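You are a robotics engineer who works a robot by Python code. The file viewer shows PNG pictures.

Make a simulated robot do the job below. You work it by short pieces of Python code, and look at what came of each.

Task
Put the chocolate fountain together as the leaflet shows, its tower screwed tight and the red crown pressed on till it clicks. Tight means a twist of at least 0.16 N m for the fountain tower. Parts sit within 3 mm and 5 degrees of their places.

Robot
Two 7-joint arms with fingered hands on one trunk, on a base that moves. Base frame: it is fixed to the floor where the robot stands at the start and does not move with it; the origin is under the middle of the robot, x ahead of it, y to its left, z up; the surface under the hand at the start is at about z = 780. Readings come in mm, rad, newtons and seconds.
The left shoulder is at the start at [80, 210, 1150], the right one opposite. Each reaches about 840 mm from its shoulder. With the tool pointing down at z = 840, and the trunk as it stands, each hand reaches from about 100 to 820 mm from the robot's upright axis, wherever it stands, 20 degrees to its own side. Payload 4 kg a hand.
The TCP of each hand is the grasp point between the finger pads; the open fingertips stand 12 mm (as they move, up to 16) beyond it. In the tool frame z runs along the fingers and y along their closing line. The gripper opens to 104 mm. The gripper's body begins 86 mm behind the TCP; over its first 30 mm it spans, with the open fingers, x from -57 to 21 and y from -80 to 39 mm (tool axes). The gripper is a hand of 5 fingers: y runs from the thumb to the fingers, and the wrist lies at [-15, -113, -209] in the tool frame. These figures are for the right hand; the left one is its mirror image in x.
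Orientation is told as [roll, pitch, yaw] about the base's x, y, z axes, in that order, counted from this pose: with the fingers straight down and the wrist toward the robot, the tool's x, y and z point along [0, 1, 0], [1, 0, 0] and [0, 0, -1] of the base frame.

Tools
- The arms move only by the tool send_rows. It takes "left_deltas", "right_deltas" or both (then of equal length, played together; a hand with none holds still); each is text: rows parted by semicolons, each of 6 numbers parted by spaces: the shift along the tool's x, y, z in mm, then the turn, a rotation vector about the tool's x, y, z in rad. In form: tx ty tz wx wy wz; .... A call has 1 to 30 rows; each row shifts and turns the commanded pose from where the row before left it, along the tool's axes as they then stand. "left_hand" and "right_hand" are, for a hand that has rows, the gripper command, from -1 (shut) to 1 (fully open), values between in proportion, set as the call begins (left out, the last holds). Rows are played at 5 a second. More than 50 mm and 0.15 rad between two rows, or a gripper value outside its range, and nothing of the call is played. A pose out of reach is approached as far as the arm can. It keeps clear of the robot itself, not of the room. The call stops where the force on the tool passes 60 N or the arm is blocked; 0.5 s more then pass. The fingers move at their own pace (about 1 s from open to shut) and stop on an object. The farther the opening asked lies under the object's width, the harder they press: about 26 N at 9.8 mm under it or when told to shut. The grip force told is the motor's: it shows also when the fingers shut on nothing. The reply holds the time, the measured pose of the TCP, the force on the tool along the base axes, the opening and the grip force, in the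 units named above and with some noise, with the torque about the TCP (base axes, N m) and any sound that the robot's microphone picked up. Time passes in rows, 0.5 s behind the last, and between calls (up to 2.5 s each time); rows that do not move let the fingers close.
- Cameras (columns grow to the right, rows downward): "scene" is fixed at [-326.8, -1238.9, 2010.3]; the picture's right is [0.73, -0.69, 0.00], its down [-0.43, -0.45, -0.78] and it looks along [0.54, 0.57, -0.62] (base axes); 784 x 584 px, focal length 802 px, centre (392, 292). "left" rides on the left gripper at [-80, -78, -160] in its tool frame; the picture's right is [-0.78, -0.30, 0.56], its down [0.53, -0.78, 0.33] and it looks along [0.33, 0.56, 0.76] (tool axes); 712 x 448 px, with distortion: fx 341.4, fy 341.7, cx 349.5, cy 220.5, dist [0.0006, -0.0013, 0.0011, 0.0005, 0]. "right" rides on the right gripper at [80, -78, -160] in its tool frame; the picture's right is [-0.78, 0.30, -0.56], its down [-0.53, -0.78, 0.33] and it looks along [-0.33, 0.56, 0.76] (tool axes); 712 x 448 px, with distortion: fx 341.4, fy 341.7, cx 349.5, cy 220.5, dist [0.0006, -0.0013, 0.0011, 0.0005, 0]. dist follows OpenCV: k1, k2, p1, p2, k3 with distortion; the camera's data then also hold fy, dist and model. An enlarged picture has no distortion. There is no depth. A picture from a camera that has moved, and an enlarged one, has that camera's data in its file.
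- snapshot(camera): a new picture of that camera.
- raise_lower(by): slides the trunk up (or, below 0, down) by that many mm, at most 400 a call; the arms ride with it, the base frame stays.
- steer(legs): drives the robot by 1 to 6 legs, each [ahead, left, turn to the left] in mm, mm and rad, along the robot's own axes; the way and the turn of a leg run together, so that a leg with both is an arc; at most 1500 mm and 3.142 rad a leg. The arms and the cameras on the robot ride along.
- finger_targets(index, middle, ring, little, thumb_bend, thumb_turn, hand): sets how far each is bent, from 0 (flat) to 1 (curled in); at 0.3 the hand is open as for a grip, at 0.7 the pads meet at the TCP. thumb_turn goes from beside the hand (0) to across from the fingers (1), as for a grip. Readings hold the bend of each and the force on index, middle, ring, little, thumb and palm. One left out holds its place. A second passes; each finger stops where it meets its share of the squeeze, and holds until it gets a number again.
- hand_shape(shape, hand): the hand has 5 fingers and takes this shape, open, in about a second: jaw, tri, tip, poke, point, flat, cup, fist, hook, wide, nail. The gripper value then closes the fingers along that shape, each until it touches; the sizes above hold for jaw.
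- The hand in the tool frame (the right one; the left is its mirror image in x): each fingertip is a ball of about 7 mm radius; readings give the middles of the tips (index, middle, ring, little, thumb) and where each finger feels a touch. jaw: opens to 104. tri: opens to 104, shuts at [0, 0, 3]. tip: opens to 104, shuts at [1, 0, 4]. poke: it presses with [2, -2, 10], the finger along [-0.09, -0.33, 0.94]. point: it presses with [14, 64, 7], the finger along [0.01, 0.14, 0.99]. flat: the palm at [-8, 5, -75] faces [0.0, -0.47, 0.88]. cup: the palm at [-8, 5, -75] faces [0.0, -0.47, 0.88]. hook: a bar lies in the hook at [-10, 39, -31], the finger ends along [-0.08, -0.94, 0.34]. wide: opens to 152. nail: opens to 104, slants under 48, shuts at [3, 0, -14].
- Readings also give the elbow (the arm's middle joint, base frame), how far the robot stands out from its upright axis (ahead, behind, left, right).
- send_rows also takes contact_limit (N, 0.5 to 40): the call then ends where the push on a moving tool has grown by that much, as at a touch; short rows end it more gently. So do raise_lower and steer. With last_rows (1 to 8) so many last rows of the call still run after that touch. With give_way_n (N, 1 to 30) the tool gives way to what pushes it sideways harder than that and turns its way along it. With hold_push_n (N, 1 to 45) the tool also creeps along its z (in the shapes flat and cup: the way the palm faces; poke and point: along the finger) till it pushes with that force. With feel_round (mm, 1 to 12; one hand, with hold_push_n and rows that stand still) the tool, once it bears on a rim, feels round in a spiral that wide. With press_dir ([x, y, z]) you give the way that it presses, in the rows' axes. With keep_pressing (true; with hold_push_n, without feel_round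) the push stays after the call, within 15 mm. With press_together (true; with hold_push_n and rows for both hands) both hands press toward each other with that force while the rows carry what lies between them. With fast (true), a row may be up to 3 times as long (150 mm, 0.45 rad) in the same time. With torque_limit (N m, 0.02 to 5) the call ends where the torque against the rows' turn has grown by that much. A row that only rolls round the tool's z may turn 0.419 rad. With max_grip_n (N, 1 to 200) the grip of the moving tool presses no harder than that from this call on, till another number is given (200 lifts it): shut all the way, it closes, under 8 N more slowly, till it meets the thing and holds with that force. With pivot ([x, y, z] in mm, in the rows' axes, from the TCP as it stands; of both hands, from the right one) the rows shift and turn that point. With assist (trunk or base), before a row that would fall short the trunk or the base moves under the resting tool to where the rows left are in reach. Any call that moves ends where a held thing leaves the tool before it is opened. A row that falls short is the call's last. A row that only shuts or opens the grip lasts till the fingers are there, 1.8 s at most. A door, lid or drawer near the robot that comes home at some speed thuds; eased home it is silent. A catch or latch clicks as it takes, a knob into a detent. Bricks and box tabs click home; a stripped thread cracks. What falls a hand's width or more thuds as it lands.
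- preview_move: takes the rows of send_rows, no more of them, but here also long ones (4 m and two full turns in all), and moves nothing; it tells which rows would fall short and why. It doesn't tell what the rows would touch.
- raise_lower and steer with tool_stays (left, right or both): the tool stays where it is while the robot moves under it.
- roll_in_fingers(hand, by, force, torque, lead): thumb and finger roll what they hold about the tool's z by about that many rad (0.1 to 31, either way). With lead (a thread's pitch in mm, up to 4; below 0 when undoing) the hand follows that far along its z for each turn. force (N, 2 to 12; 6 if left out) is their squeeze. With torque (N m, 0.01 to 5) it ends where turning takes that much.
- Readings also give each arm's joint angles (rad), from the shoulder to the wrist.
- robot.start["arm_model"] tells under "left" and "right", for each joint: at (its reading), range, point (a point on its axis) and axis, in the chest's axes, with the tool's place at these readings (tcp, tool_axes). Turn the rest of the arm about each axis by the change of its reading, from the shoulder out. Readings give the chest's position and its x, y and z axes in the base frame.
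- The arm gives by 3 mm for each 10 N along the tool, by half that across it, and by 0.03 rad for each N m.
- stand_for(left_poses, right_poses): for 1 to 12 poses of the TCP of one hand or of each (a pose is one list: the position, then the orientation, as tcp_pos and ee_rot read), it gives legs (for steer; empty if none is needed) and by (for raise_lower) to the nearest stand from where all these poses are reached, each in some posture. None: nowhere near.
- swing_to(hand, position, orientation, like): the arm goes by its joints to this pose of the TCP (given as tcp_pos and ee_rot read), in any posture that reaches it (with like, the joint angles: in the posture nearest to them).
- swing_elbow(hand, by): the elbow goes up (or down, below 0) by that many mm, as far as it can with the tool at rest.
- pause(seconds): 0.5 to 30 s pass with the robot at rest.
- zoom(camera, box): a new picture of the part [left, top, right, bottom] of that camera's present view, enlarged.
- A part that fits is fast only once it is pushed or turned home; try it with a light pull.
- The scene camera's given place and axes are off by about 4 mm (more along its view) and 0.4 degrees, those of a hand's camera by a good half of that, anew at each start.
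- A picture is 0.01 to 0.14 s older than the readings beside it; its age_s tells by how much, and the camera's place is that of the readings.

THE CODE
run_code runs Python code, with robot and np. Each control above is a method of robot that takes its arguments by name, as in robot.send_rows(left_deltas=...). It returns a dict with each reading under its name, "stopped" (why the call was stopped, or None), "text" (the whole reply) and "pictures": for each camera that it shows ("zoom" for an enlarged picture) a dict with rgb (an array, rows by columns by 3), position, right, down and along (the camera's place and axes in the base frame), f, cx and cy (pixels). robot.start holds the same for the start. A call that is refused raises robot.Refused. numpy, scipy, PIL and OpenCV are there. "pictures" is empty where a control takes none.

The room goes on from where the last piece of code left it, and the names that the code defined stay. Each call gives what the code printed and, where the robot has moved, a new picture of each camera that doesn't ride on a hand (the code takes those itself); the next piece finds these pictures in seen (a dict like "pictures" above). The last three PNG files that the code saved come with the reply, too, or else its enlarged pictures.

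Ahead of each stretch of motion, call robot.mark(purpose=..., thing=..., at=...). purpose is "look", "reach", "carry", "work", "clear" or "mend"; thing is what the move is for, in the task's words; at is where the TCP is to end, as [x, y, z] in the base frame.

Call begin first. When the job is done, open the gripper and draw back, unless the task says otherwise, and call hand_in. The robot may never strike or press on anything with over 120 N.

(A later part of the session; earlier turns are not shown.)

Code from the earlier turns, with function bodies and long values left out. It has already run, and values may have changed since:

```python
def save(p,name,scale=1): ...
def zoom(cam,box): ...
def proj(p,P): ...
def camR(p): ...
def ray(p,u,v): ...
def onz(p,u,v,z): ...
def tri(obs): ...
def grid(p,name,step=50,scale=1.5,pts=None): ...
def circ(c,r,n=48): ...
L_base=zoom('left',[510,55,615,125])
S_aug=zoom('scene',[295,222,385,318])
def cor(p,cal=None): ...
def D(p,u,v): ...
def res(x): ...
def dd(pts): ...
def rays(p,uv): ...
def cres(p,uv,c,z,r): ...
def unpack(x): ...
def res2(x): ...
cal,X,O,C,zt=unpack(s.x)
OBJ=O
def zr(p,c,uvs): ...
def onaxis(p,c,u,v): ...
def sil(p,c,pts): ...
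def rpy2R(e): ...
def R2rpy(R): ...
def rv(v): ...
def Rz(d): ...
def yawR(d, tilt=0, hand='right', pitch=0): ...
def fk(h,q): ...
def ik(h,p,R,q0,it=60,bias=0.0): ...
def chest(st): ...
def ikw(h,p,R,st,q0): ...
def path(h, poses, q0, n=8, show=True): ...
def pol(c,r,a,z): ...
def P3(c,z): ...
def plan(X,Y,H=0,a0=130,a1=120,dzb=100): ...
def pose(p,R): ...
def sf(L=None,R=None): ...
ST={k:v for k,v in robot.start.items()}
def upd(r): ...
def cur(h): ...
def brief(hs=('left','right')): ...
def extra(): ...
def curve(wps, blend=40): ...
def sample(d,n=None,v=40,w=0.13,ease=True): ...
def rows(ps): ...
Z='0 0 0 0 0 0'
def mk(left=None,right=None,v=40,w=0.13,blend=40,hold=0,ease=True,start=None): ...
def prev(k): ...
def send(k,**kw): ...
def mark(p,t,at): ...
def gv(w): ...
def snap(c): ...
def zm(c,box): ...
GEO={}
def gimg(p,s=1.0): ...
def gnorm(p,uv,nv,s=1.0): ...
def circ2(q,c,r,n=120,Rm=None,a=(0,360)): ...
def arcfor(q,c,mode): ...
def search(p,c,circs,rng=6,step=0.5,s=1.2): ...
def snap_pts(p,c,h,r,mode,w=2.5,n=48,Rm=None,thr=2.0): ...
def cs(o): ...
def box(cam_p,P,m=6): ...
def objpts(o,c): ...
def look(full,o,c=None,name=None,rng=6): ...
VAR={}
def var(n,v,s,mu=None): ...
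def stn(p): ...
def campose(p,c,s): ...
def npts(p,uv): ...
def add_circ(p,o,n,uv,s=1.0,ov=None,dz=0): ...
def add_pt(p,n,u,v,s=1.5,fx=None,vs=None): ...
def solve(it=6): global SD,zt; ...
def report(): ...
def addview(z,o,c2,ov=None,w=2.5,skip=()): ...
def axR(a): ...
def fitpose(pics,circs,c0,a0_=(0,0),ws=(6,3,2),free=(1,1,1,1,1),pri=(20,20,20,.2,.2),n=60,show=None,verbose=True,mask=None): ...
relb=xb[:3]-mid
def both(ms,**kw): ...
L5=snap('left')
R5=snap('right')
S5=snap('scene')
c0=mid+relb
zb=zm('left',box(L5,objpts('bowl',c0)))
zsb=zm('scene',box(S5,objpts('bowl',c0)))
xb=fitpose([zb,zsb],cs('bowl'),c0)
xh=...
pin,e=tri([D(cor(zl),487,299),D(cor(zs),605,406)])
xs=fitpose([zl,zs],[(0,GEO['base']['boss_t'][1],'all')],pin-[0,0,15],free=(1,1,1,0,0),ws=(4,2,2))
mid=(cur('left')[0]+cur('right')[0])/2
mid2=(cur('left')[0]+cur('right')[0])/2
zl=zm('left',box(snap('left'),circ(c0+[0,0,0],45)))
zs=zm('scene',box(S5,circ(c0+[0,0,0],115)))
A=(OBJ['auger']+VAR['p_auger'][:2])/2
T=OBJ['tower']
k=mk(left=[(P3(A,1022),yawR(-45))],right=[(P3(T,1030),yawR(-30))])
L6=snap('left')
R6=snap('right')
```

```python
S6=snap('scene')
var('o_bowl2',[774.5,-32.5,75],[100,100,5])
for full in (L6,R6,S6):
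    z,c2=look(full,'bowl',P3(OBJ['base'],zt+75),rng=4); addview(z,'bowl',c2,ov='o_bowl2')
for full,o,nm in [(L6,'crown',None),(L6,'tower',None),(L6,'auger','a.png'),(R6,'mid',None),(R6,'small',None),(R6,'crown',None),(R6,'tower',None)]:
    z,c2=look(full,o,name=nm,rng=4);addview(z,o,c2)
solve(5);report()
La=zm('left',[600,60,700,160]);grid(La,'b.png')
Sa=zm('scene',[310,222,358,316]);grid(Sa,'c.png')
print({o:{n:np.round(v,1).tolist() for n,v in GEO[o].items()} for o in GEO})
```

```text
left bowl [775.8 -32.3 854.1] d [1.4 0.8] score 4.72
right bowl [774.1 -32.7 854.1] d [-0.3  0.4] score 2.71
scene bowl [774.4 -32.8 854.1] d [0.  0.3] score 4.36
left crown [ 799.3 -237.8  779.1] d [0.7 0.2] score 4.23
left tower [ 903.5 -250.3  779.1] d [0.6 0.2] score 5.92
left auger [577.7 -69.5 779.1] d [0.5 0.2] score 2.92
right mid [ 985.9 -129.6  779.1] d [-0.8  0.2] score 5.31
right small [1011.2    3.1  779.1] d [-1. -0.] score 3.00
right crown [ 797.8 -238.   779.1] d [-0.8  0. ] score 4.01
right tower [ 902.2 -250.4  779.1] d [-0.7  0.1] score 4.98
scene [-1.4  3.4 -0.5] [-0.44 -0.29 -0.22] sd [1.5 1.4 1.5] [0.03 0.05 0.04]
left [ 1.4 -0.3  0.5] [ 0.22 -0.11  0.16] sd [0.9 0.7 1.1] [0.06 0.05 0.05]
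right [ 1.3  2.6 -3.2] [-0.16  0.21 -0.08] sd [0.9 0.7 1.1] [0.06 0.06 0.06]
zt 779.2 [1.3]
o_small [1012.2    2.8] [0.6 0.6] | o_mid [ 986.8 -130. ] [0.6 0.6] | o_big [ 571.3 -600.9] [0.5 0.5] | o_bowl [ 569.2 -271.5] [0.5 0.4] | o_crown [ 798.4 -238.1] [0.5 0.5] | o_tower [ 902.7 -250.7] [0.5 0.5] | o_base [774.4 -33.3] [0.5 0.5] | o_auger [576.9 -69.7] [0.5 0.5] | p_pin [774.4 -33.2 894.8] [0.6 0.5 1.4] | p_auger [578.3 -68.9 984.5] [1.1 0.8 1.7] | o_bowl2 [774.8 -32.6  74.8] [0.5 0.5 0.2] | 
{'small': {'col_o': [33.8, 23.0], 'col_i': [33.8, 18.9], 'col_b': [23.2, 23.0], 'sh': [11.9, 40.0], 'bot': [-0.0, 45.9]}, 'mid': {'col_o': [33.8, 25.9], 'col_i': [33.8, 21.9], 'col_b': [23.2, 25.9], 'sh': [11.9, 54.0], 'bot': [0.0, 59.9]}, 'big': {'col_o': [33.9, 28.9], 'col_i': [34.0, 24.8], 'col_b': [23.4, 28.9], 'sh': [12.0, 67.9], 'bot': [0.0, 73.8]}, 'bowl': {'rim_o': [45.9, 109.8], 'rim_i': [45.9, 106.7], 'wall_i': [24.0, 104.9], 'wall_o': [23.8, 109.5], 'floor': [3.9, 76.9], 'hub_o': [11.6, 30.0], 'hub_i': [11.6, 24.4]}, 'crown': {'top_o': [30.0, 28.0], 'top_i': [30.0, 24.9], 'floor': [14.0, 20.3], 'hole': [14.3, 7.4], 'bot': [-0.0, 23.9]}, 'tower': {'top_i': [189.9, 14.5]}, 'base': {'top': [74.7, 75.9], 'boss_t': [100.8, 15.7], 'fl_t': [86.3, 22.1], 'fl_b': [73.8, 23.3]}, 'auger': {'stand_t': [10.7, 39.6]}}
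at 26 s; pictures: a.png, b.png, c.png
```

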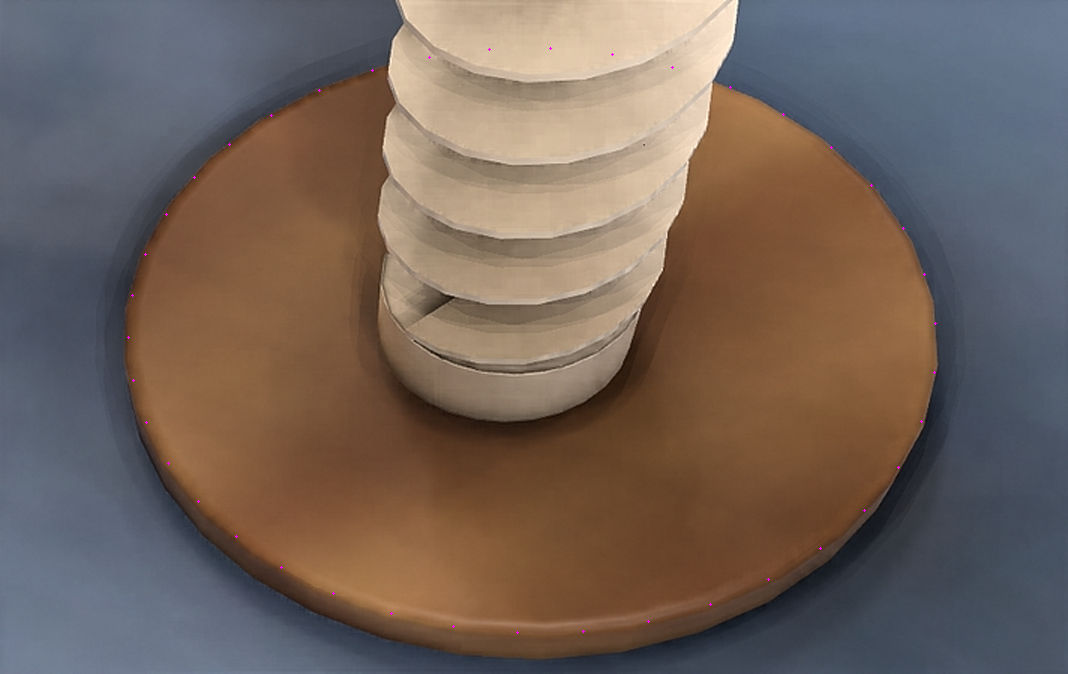

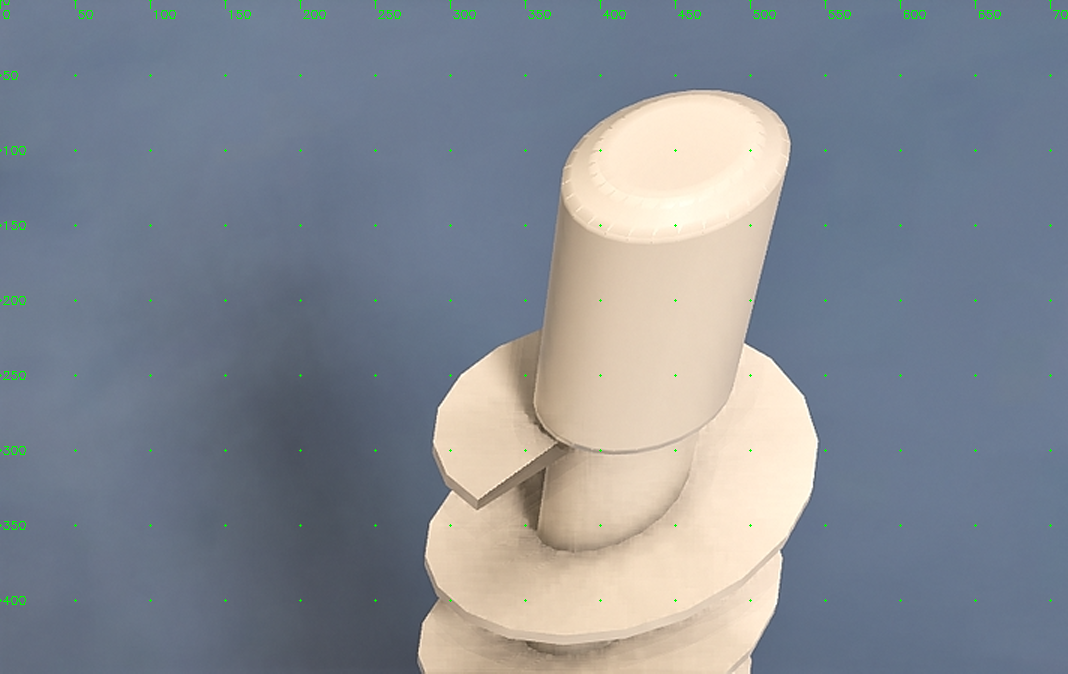

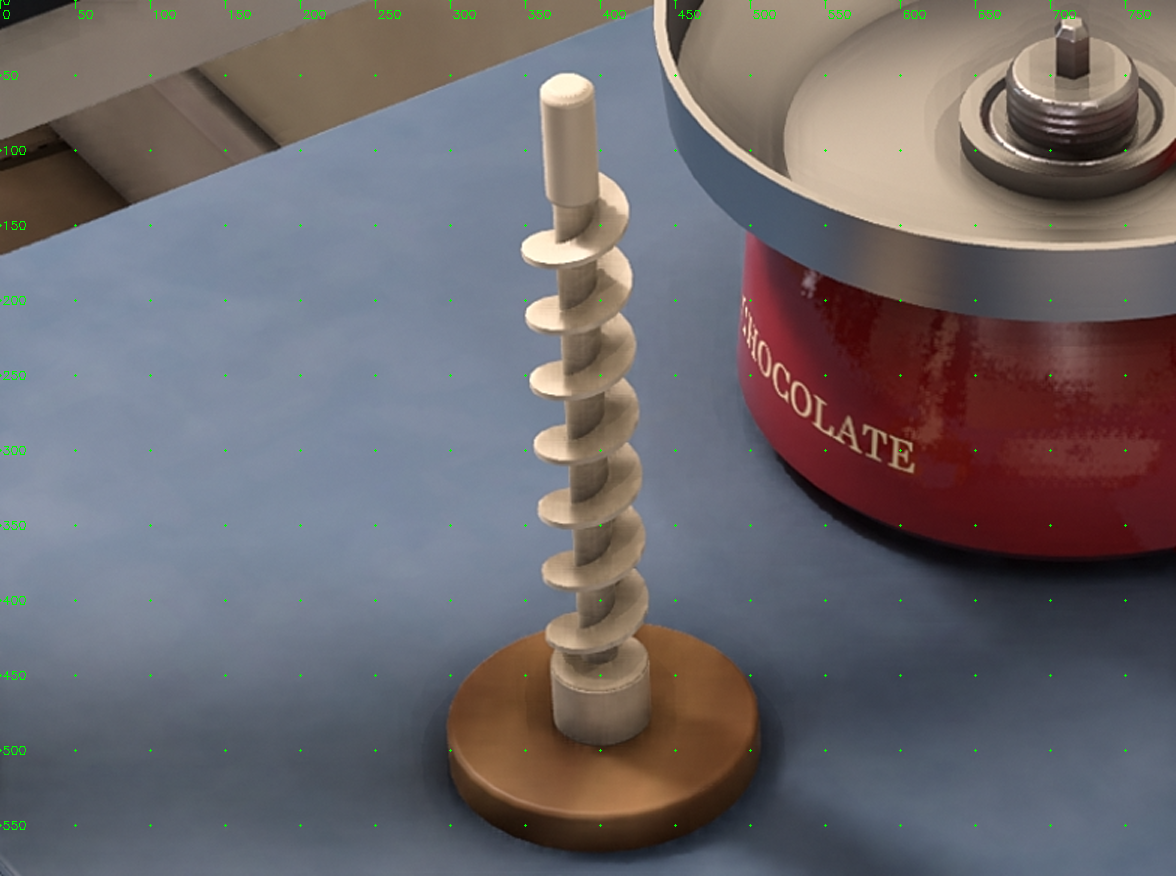

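```python
add_pt(La,'p_auger',*D(La,678,145)[1:],2);add_pt(Sa,'p_auger',*D(Sa,567,86)[1:],1.5);solve(3);print(VAR['p_auger'],OBJ['auger'])
At=VAR['p_auger']
def oncyl(p,u,v,c,r,far=False):
    o,d=ray(cor(p),*D(p,u,v)[1:]); a=d[:2]@d[:2]; b=2*d[:2]@(o[:2]-c[:2]); cc=(o[:2]-c[:2])@(o[:2]-c[:2])-r*r; disc=max(b*b-4*a*cc,0); t=(-b+(1 if far else -1)*np.sqrt(disc))/(2*a); P=o+t*d
    return round(np.degrees(np.arctan2(P[1]-c[1],P[0]-c[0])),1),round(P[2],1)
print('flight top end',oncyl(La,478,499,At,13.3))
for z in (950,952,954): 
    a=onz(cor(La),*D(La,478,499)[1:],z);b=onz(cor(La),*D(La,558,442)[1:],z);print(z,np.degrees(np.arctan2(*(a-b)[1::-1])),np.hypot(*(a-At)[:2]))
Lp=zm('left',[375,205,415,240]);grid(Lp,'a.png')
Rp_=zm('right',[140,410,220,448]);grid(Rp_,'b.png')
grid(L_base,'c.png',25,2.5)
```

```text
[576.9258267  -69.79364728 986.2345106 ] [576.89132743 -69.67791139]
flight top end (np.float64(34.4), np.float64(951.5))
950 39.77301164230519 12.72193416741033
952 39.7730116423051 13.48137245216194
954 39.77301164230541 14.301607499519069
at 26 s; pictures: a.png, b.png, c.png
```

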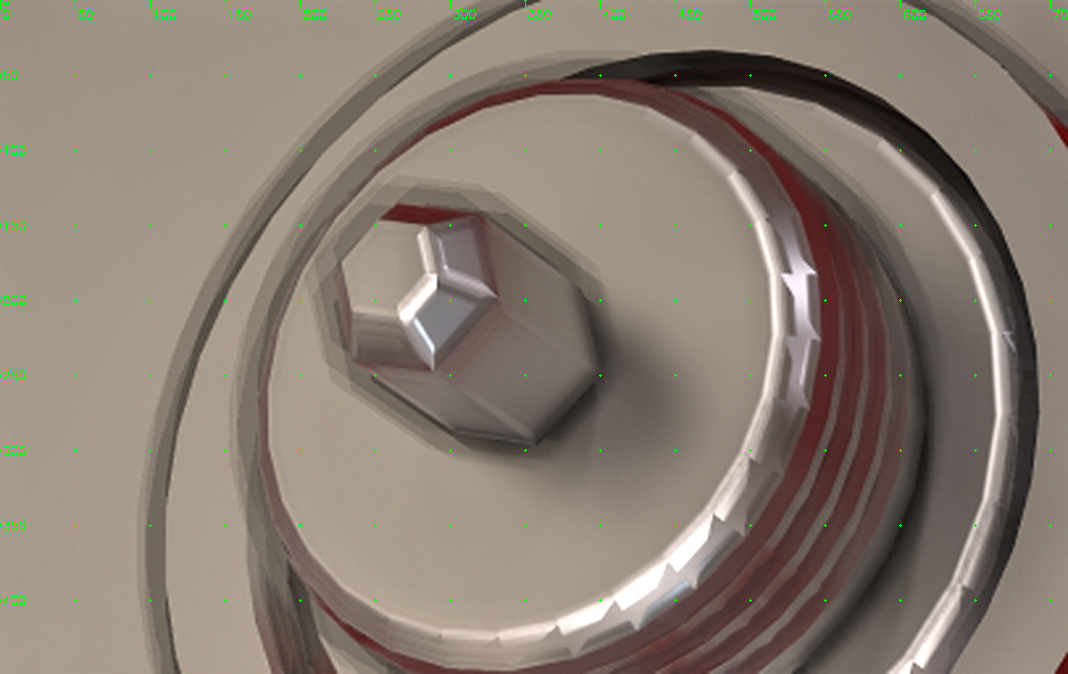

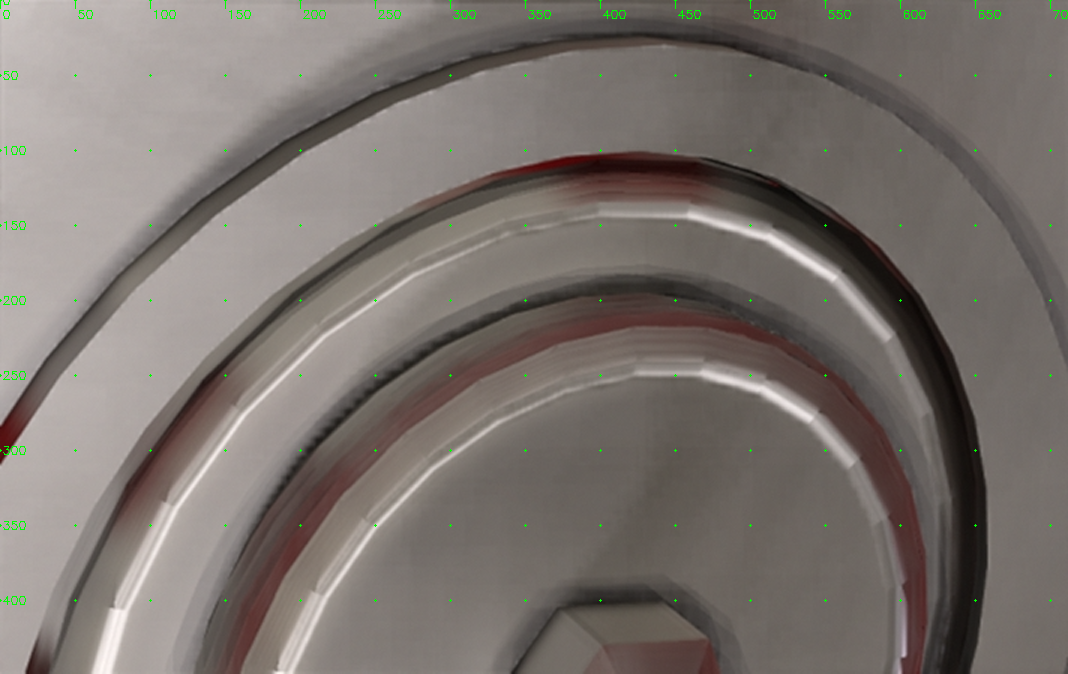

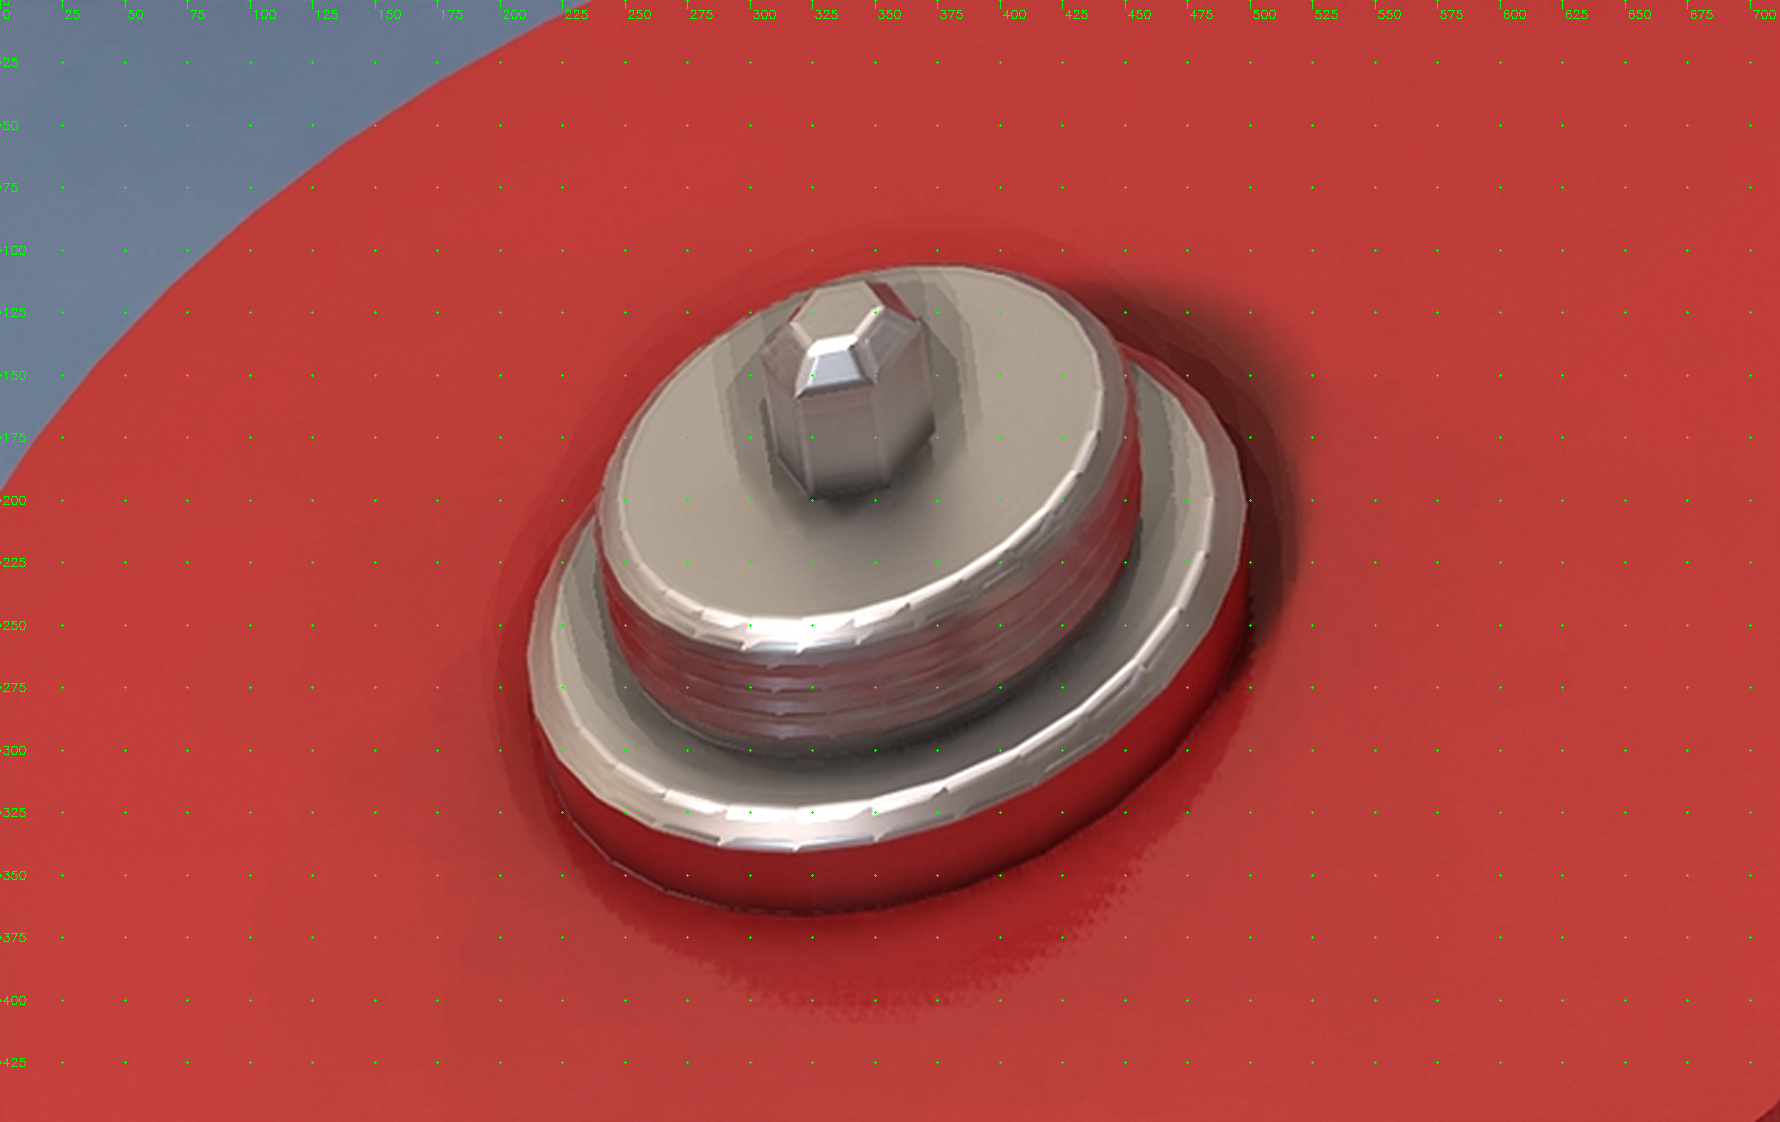

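```python
vs=[onz(cor(Lp),*D(Lp,u,v)[1:],892) for u,v in [(485,216),(497,295),(433,368),(352,361)]]
print([np.round(np.degrees(np.arctan2(*(b-a)[1::-1]))%60,1) for a,b in zip(vs[:-1],vs[1:])],np.degrees(np.arctan2(*(vs[3]-vs[0])[1::-1]))%60,np.linalg.norm(vs[3]-vs[0]))
vs=[onz(cor(L_base),u/2.5,v/2.5,892) for u,v in [(763,358),(797,397),(876,386),(920,322)]]
print([np.round(np.degrees(np.arctan2(*(b-a)[1::-1]))%60,1) for a,b in zip(vs[:-1],vs[1:])],np.degrees(np.arctan2(*(vs[3]-vs[0])[1::-1]))%60,np.linalg.norm(vs[3]-vs[0]))
RA=yawR(-45); ga=P3(At,974)-RA@[0,0.8,0]; T=OBJ['tower']
mark('reach','auger',ga)
k=mk(left=[(ga+[8,8,46],RA),(ga+[0,0,26],RA)],right=[(P3(T,1020)+[-8,12,0],yawR(-30)),(P3(T,1002),yawR(-30))],v=36,blend=16)
r=send(k,left_hand=gv(36),right_hand=gv(62));print(ga)
L7=snap('left');R7=snap('right');grid(L7,'a.png',0);grid(R7,'b.png',0)
La=zm('left',box(L7,circ(At,22),10));grid(cor(La),'c.png',50,1.5,[circ(At,4.6),circ(At-[0,0,1.8],6.4)])
```

```text
[np.float64(48.3), np.float64(52.2), np.float64(54.9)] 50.496577365174616 10.453403917052928
[np.float64(54.0), np.float64(49.4), np.float64(56.9)] 56.34080256957712 9.952556186869174
t 28.1 stopped None | robot [244.2, -113.8, -0.006] chest [245.4, -111.2, 1428.9]
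left p [576.2, -68.5, 1000.2] rpy [  0.2  -0.1 -45. ] F [-0.3, 0.9, 0.0] M [0.0, -0.02, 0.01] w 36.6 g 0.0 ff [0.0, 0.0, 0.1, 0.0, 0.0, 0.1]
   q [1.511, 0.506, -2.297, 1.986, 0.3, -0.983, 0.11] elb [319.9, 254.0, 1175.3]
right p [902.3, -253.7, 1000.9] rpy [  0.1  -0.1 -29.9] F [0.8, -0.2, -0.2] M [-0.01, -0.06, -0.01] w 59.9 g 0.0 ff [0.0, 0.0, 0.1, 0.1, 0.1, 0.0]
   q [0.178, 1.288, -1.979, 0.831, 0.878, -0.976, 1.616] elb [600.2, -392.9, 1352.7]
["left joints allow a turn about the tool's z of: [3.84, -3.316]", "right joints allow a turn about the tool's z of: [0.698, -0.698]"]
[576.36014127 -69.22796186 974.        ]
at 28 s; pictures: scene, a.png, b.png, c.png
```

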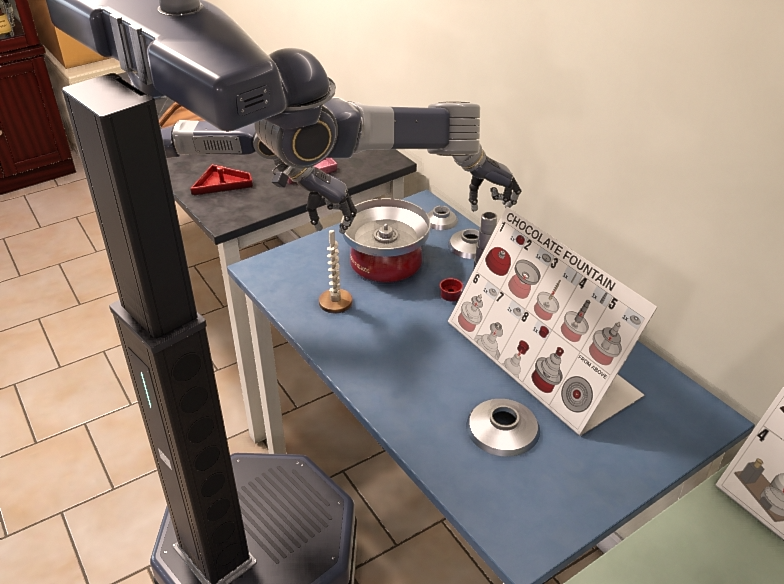

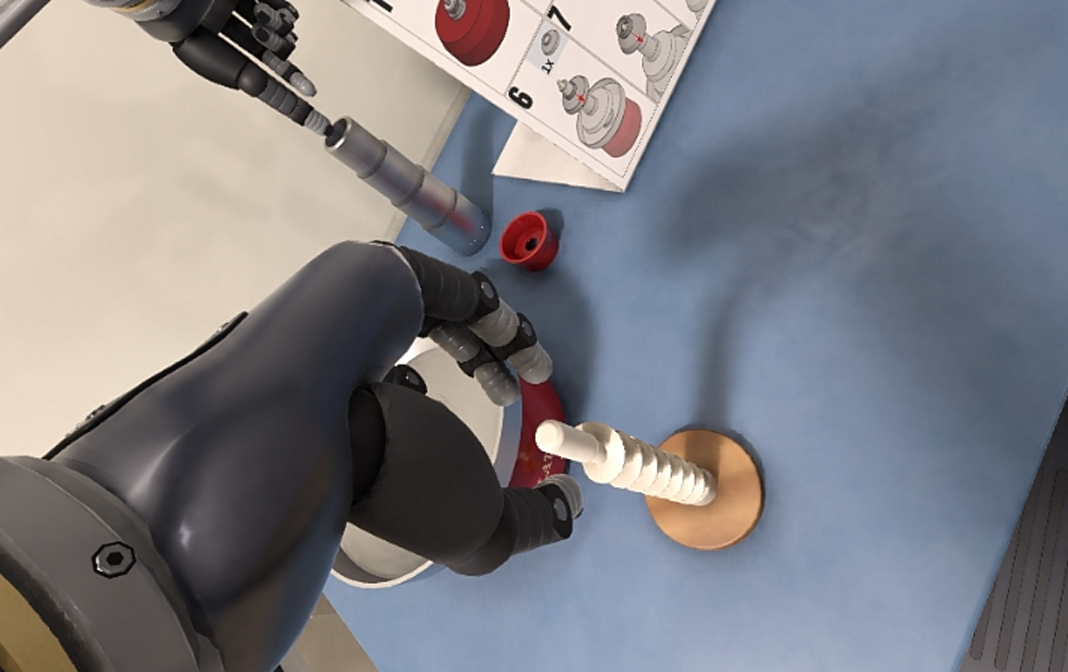

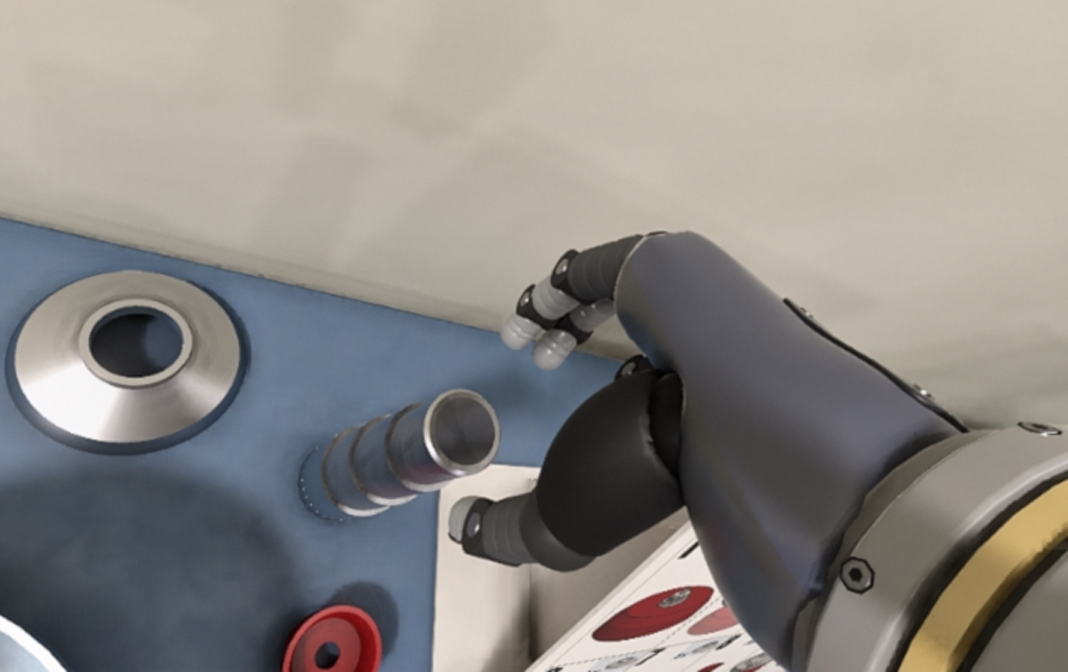

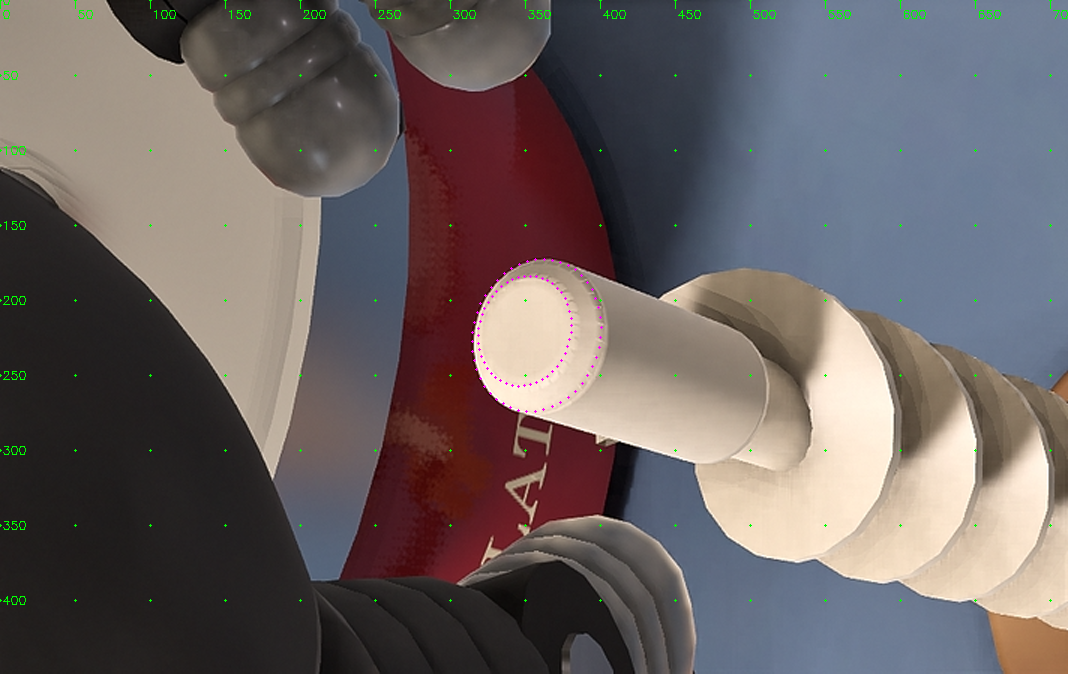

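```python
for full,o in [(R7,'tower'),(R7,'mid'),(L7,'crown'),(L7,'tower')]:
    z,c2=look(full,o,rng=3);addview(z,o,c2)
add_pt(La,'p_auger',*D(La,526,332)[1:],3)
solve(3);report()
ga=P3(VAR['p_auger'],973.5)-RA@[0,0.8,0]
r=send(mk(left=[(ga,RA)],v=14)); print(ga)
r=send({'left_deltas':Z},left_hand=-1,max_grip_n=12); print(ST['left_fingertips'])
L8=snap('left');La=zm('left',[320,220,520,380]);grid(La,'a.png')
Sa=zm('scene',[300,195,370,316]);grid(Sa,'b.png')
```

```text
right tower [ 903.5 -249.3  779.2] d [0.9 1.3] score 3.57
right mid [ 987.7 -128.2  779.2] d [1.  1.8] score 5.43
left crown [ 797.7 -238.6  779.2] d [-0.7 -0.5] score 4.95
left tower [ 901.9 -251.2  779.2] d [-0.7 -0.6] score 5.07
scene [-0.8  3.3 -0.9] [-0.44 -0.32 -0.24] sd [1.4 1.4 1.5] [0.03 0.04 0.04]
left [1.7 0.  0.3] [ 0.18 -0.14  0.12] sd [0.9 0.7 1.1] [0.06 0.05 0.05]
right [ 1.2  3.2 -3.5] [-0.14  0.22 -0.12] sd [0.8 0.6 1.1] [0.05 0.05 0.05]
zt 779.1 [1.3]
o_small [1011.7    3.6] [0.5 0.5] | o_mid [ 986.4 -129.2] [0.5 0.5] | o_big [ 571.3 -600.6] [0.5 0.5] | o_bowl [ 568.9 -271.2] [0.4 0.4] | o_crown [ 798.2 -237.6] [0.5 0.4] | o_tower [ 902.5 -250. ] [0.5 0.5] | o_base [773.9 -32.7] [0.5 0.4] | o_auger [576.5 -69.3] [0.5 0.5] | p_pin [773.9 -32.7 894.8] [0.5 0.5 1.4] | p_auger [576.5 -69.4 986.3] [0.5 0.5 1.3] | o_bowl2 [774.4 -32.   74.8] [0.5 0.5 0.2] | 
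t 29.0 stopped None | robot [244.2, -113.8, -0.006] chest [245.0, -111.4, 1428.9]
left p [576.1, -68.7, 974.3] rpy [ -0.2  -0.1 -44.7] F [0.8, -0.3, -0.8] M [0.01, -0.01, -0.03] w 36.6 g 0.0 ff [0.1, 0.0, 0.0, 0.1, 0.0, 0.0]
   q [1.515, 0.513, -2.334, 1.908, 0.29, -0.894, 0.124] elb [316.9, 257.8, 1175.2]
["left joints allow a turn about the tool's z of: [3.84, -3.316]"]
[575.89043692 -68.81842154 973.5       ]
t 30.8 stopped None | robot [244.2, -113.8, -0.006] chest [245.1, -111.5, 1428.9]
left p [575.6, -68.8, 974.0] rpy [ -0.2   0.1 -44.7] F [0.5, -1.3, 0.4] M [0.01, -0.01, 0.01] w 4.8 g 8.4 ff [1.6, 3.5, 0.0, 0.0, 4.8, 0.0]
   q [1.517, 0.515, -2.335, 1.908, 0.29, -0.895, 0.126] elb [316.9, 257.8, 1175.2]
["left joints allow a turn about the tool's z of: [3.84, -3.316]"]
[[-8.0, 7.4, 4.4], [7.7, 11.6, 3.9], [24.5, -7.3, -57.0], [35.6, -8.5, -63.1], [-0.1, -11.1, 2.7]]
at 31 s; pictures: scene, a.png, b.png
```

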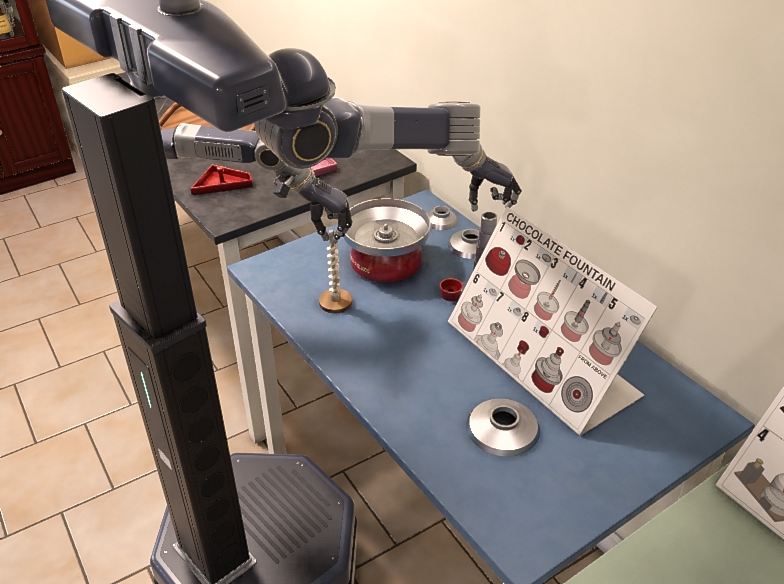

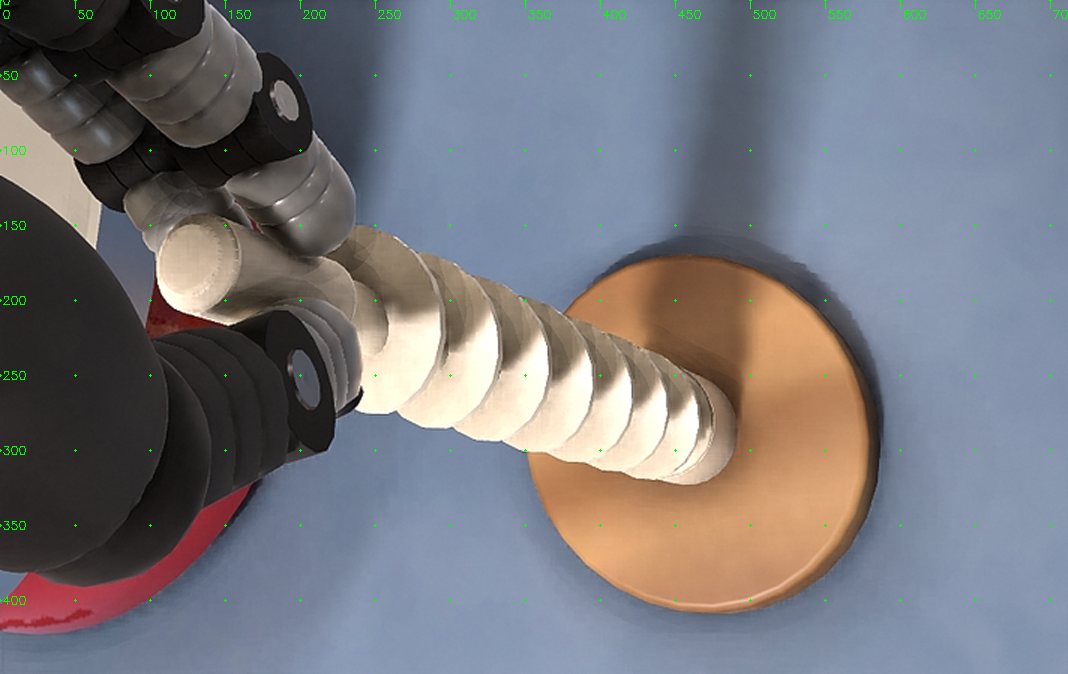

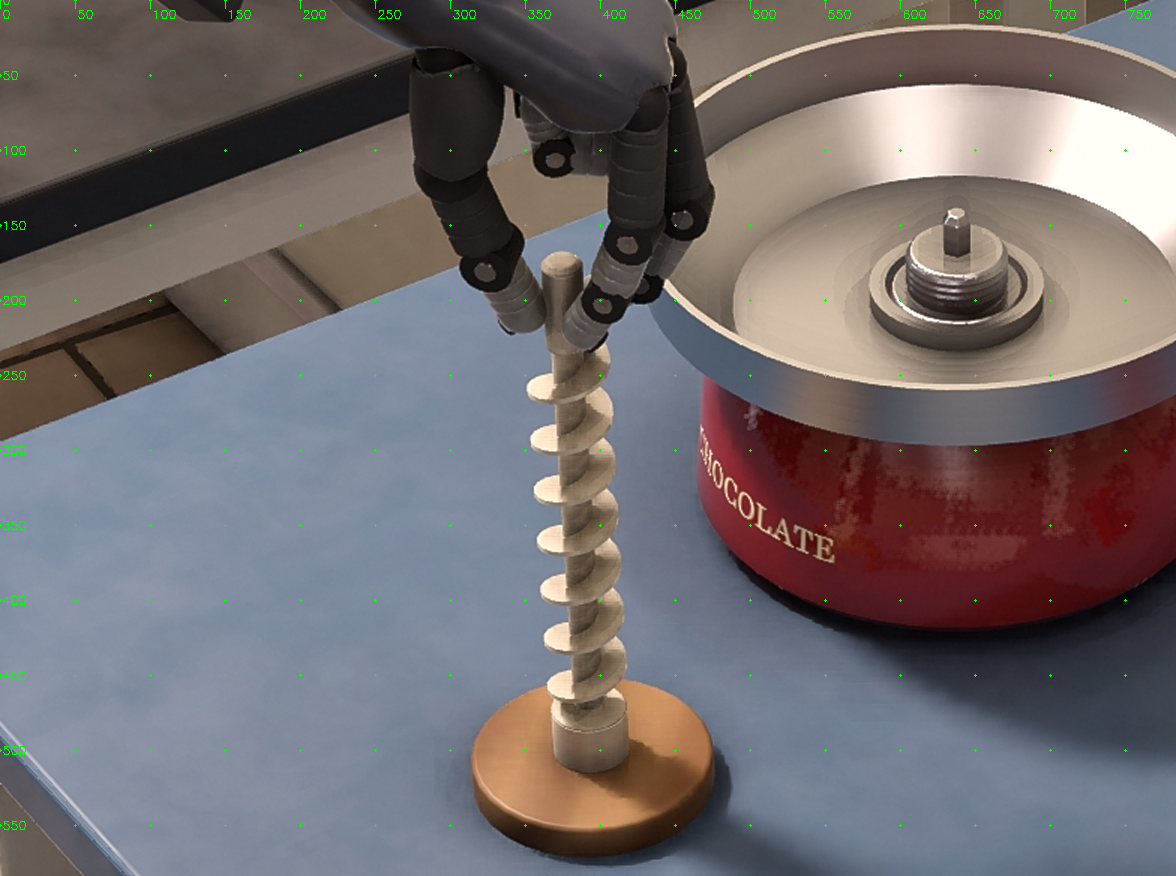

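```python
mark('carry','auger',[774,-33,1066])
r=send({'left_deltas':'0 0 0 0 0 0; 0 0 -3 0 0 0; 0 0 -6 0 0 0; 0 0 -8 0 0 0; 0 0 -10 0 0 0; 0 0 -10 0 0 0'}); print(ST['left_fingertips'])
L8=snap('left');La=zm('left',[320,220,520,380]);grid(La,'a.png')
Sa=zm('scene',[300,195,370,316]);grid(Sa,'b.png')
Sb=zm('scene',[315,272,357,312]);grid(Sb,'c.png')
```

```text
t 32.4 stopped None | robot [244.2, -113.8, -0.006] chest [246.0, -111.6, 1427.5]
left p [576.9, -69.4, 1010.3] rpy [ -0.2   0.1 -44.7] F [-1.1, 0.3, 0.3] M [0.01, 0.0, -0.01] w 4.8 g 11.9 ff [4.3, 11.1, 0.0, 0.0, 10.2, 0.1]
   q [1.492, 0.503, -2.255, 2.021, 0.319, -1.035, 0.11] elb [322.2, 252.3, 1172.8]
["left joints allow a turn about the tool's z of: [3.84, -3.316]"]
[[-8.5, 4.2, 3.1], [9.1, 11.4, 4.4], [25.8, -4.9, -65.3], [36.8, -5.7, -70.8], [-0.4, -8.5, 1.9]]
at 32 s; pictures: scene, a.png, b.png, c.png
```

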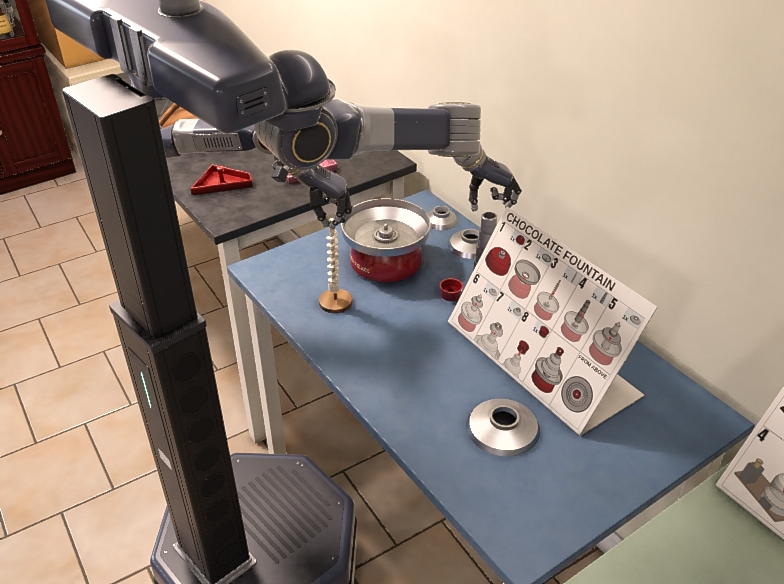

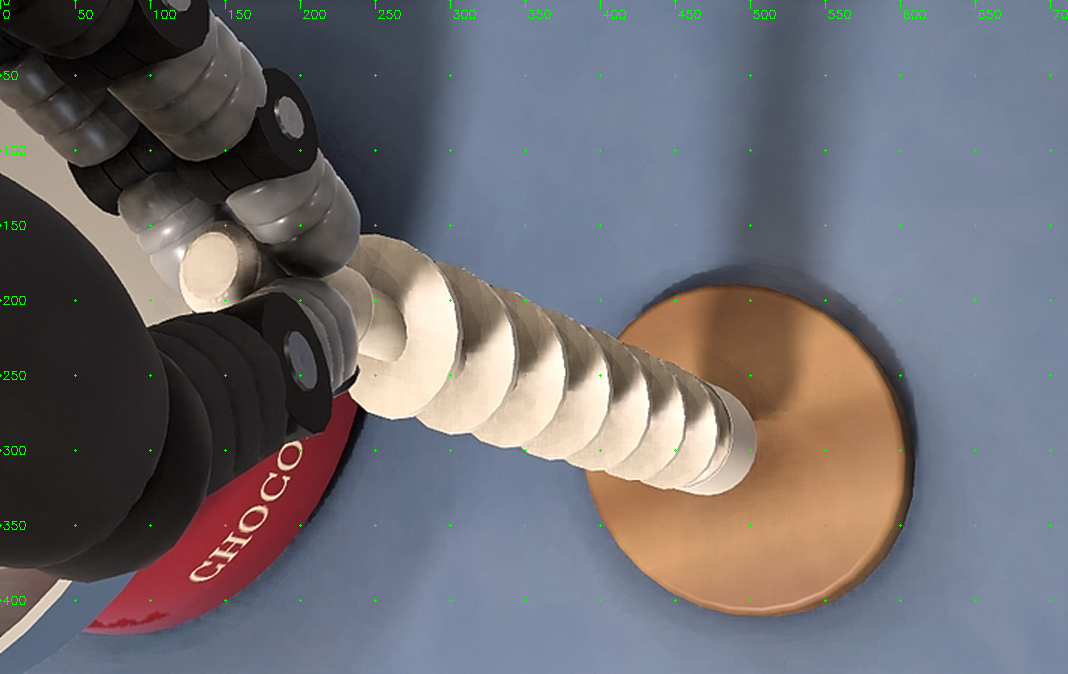

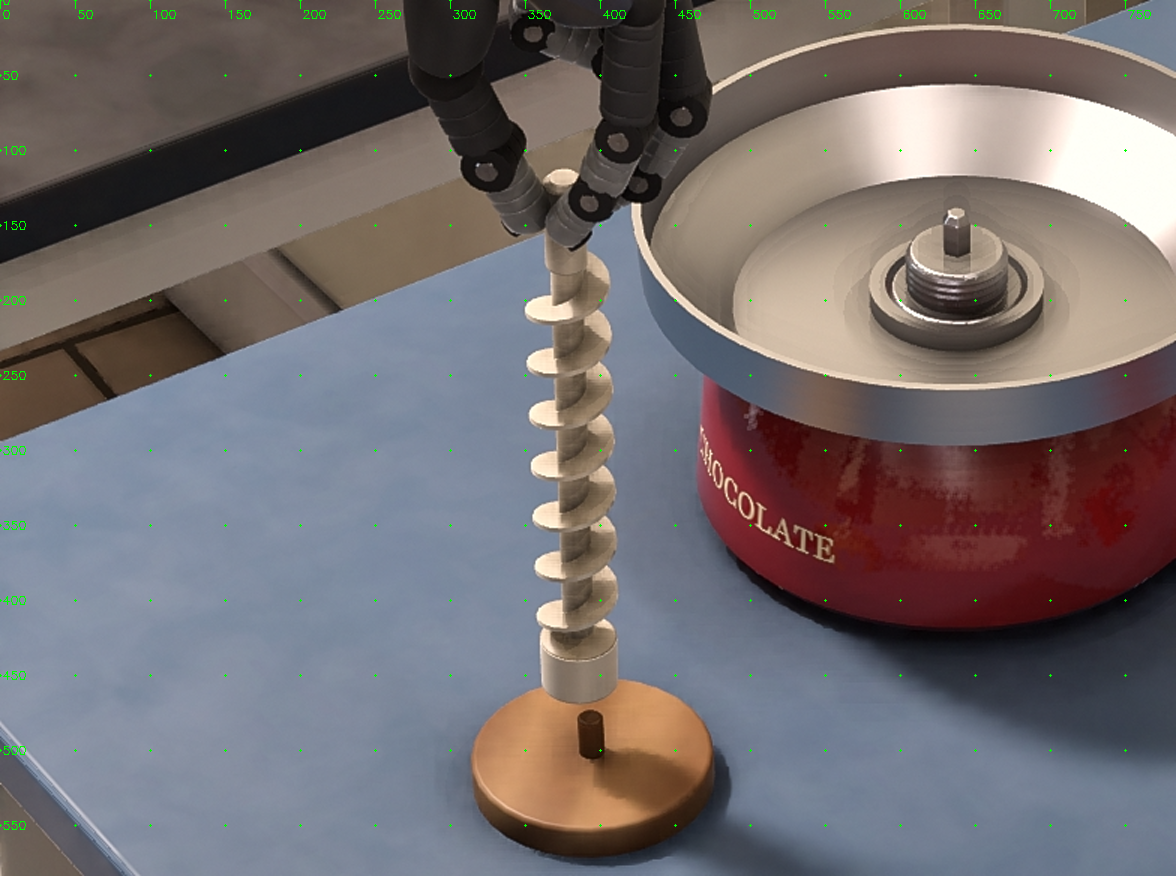

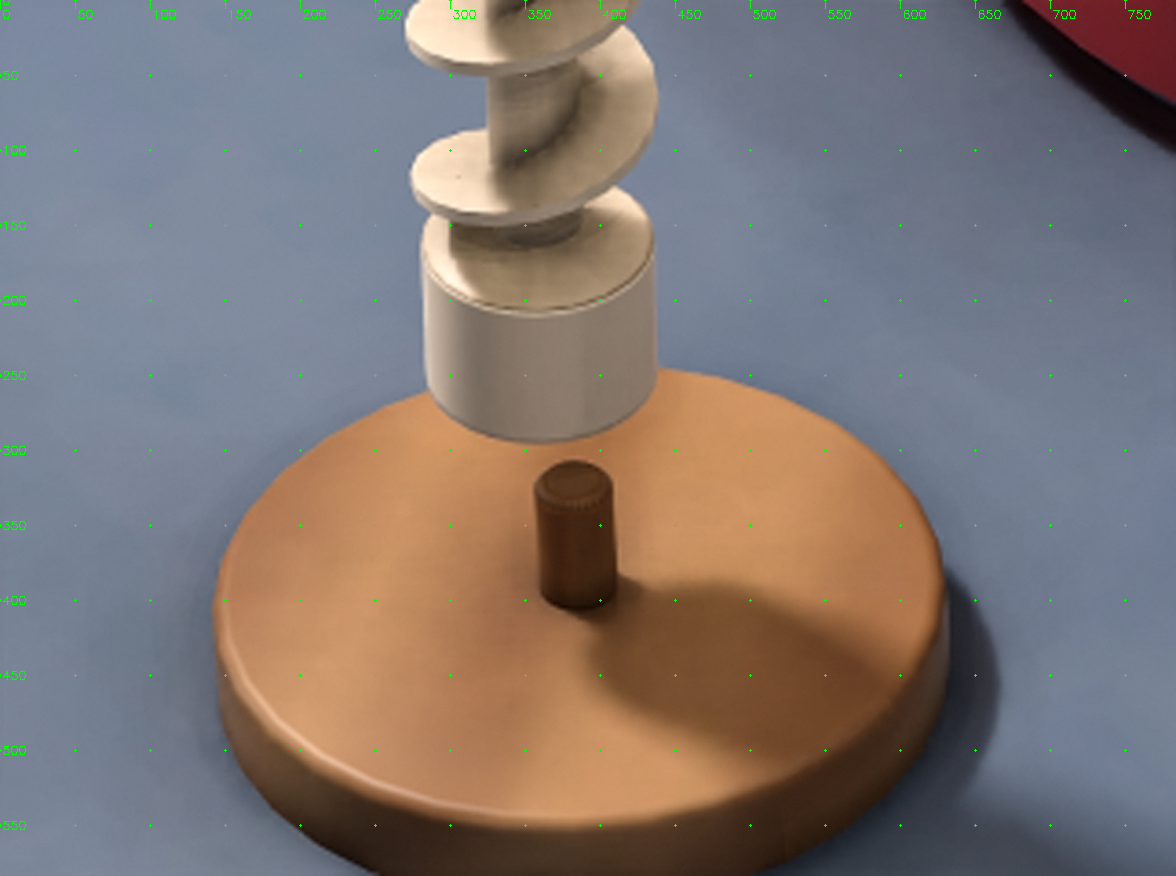

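```python
top,e=tri([D(cor(La),209,263),D(cor(Sa),563,179)]);print(top,e)
p,R=cur('left');print('top in tool',R.T@(top-p))
A=OBJ['auger']
print('hub on stand',zr(S_aug,A,[(499,703),(547,728),(594,703)]),zr(S_aug,A,[(498,655),(547,677),(593,655)]))
AUG=[(0,12.6,'near'),(17.5,12.6,'near')]
o,d=ray(cor(Sb),*D(Sb,542,372)[1:]); c0=o+d*((top[2]-195-o[2])/d[2]); print(c0)
Lh=zm('left',[430,280,500,340])
xh=fitpose([Lh,Sb],AUG,c0,(top-c0)[:2]/195,free=(1,1,1,0,0),ws=(10,5,3),show=['a.png','b.png'])
print('len',np.linalg.norm(top-xh[:3]),'tilt',np.degrees((top-xh[:3])[:2]/195),'hub in tool',R.T@(xh[:3]-p))
```

```text
[ 579.20859394  -68.5560285  1016.12381423] [0.6, 0.6]
top in tool [ 2.20026021  1.04183856 -5.83370667]
hub on stand (np.float64(13.1), np.float64(12.6), array([-0.1, -0. ,  0.1])) (np.float64(30.1), np.float64(12.7), array([-1.2, -0.3,  1.5]))
[574.59817364 -67.74059119 821.12381423]
fit c [574.9 -67.5 821.2] tilt deg [ 1.35 -0.24] n 229 med 1.02
len 194.9316566582407 tilt [ 1.26427183 -0.30268861] hub in tool [  0.68609775  -2.54670188 189.05903424]
at 32 s; pictures: a.png, b.png
```

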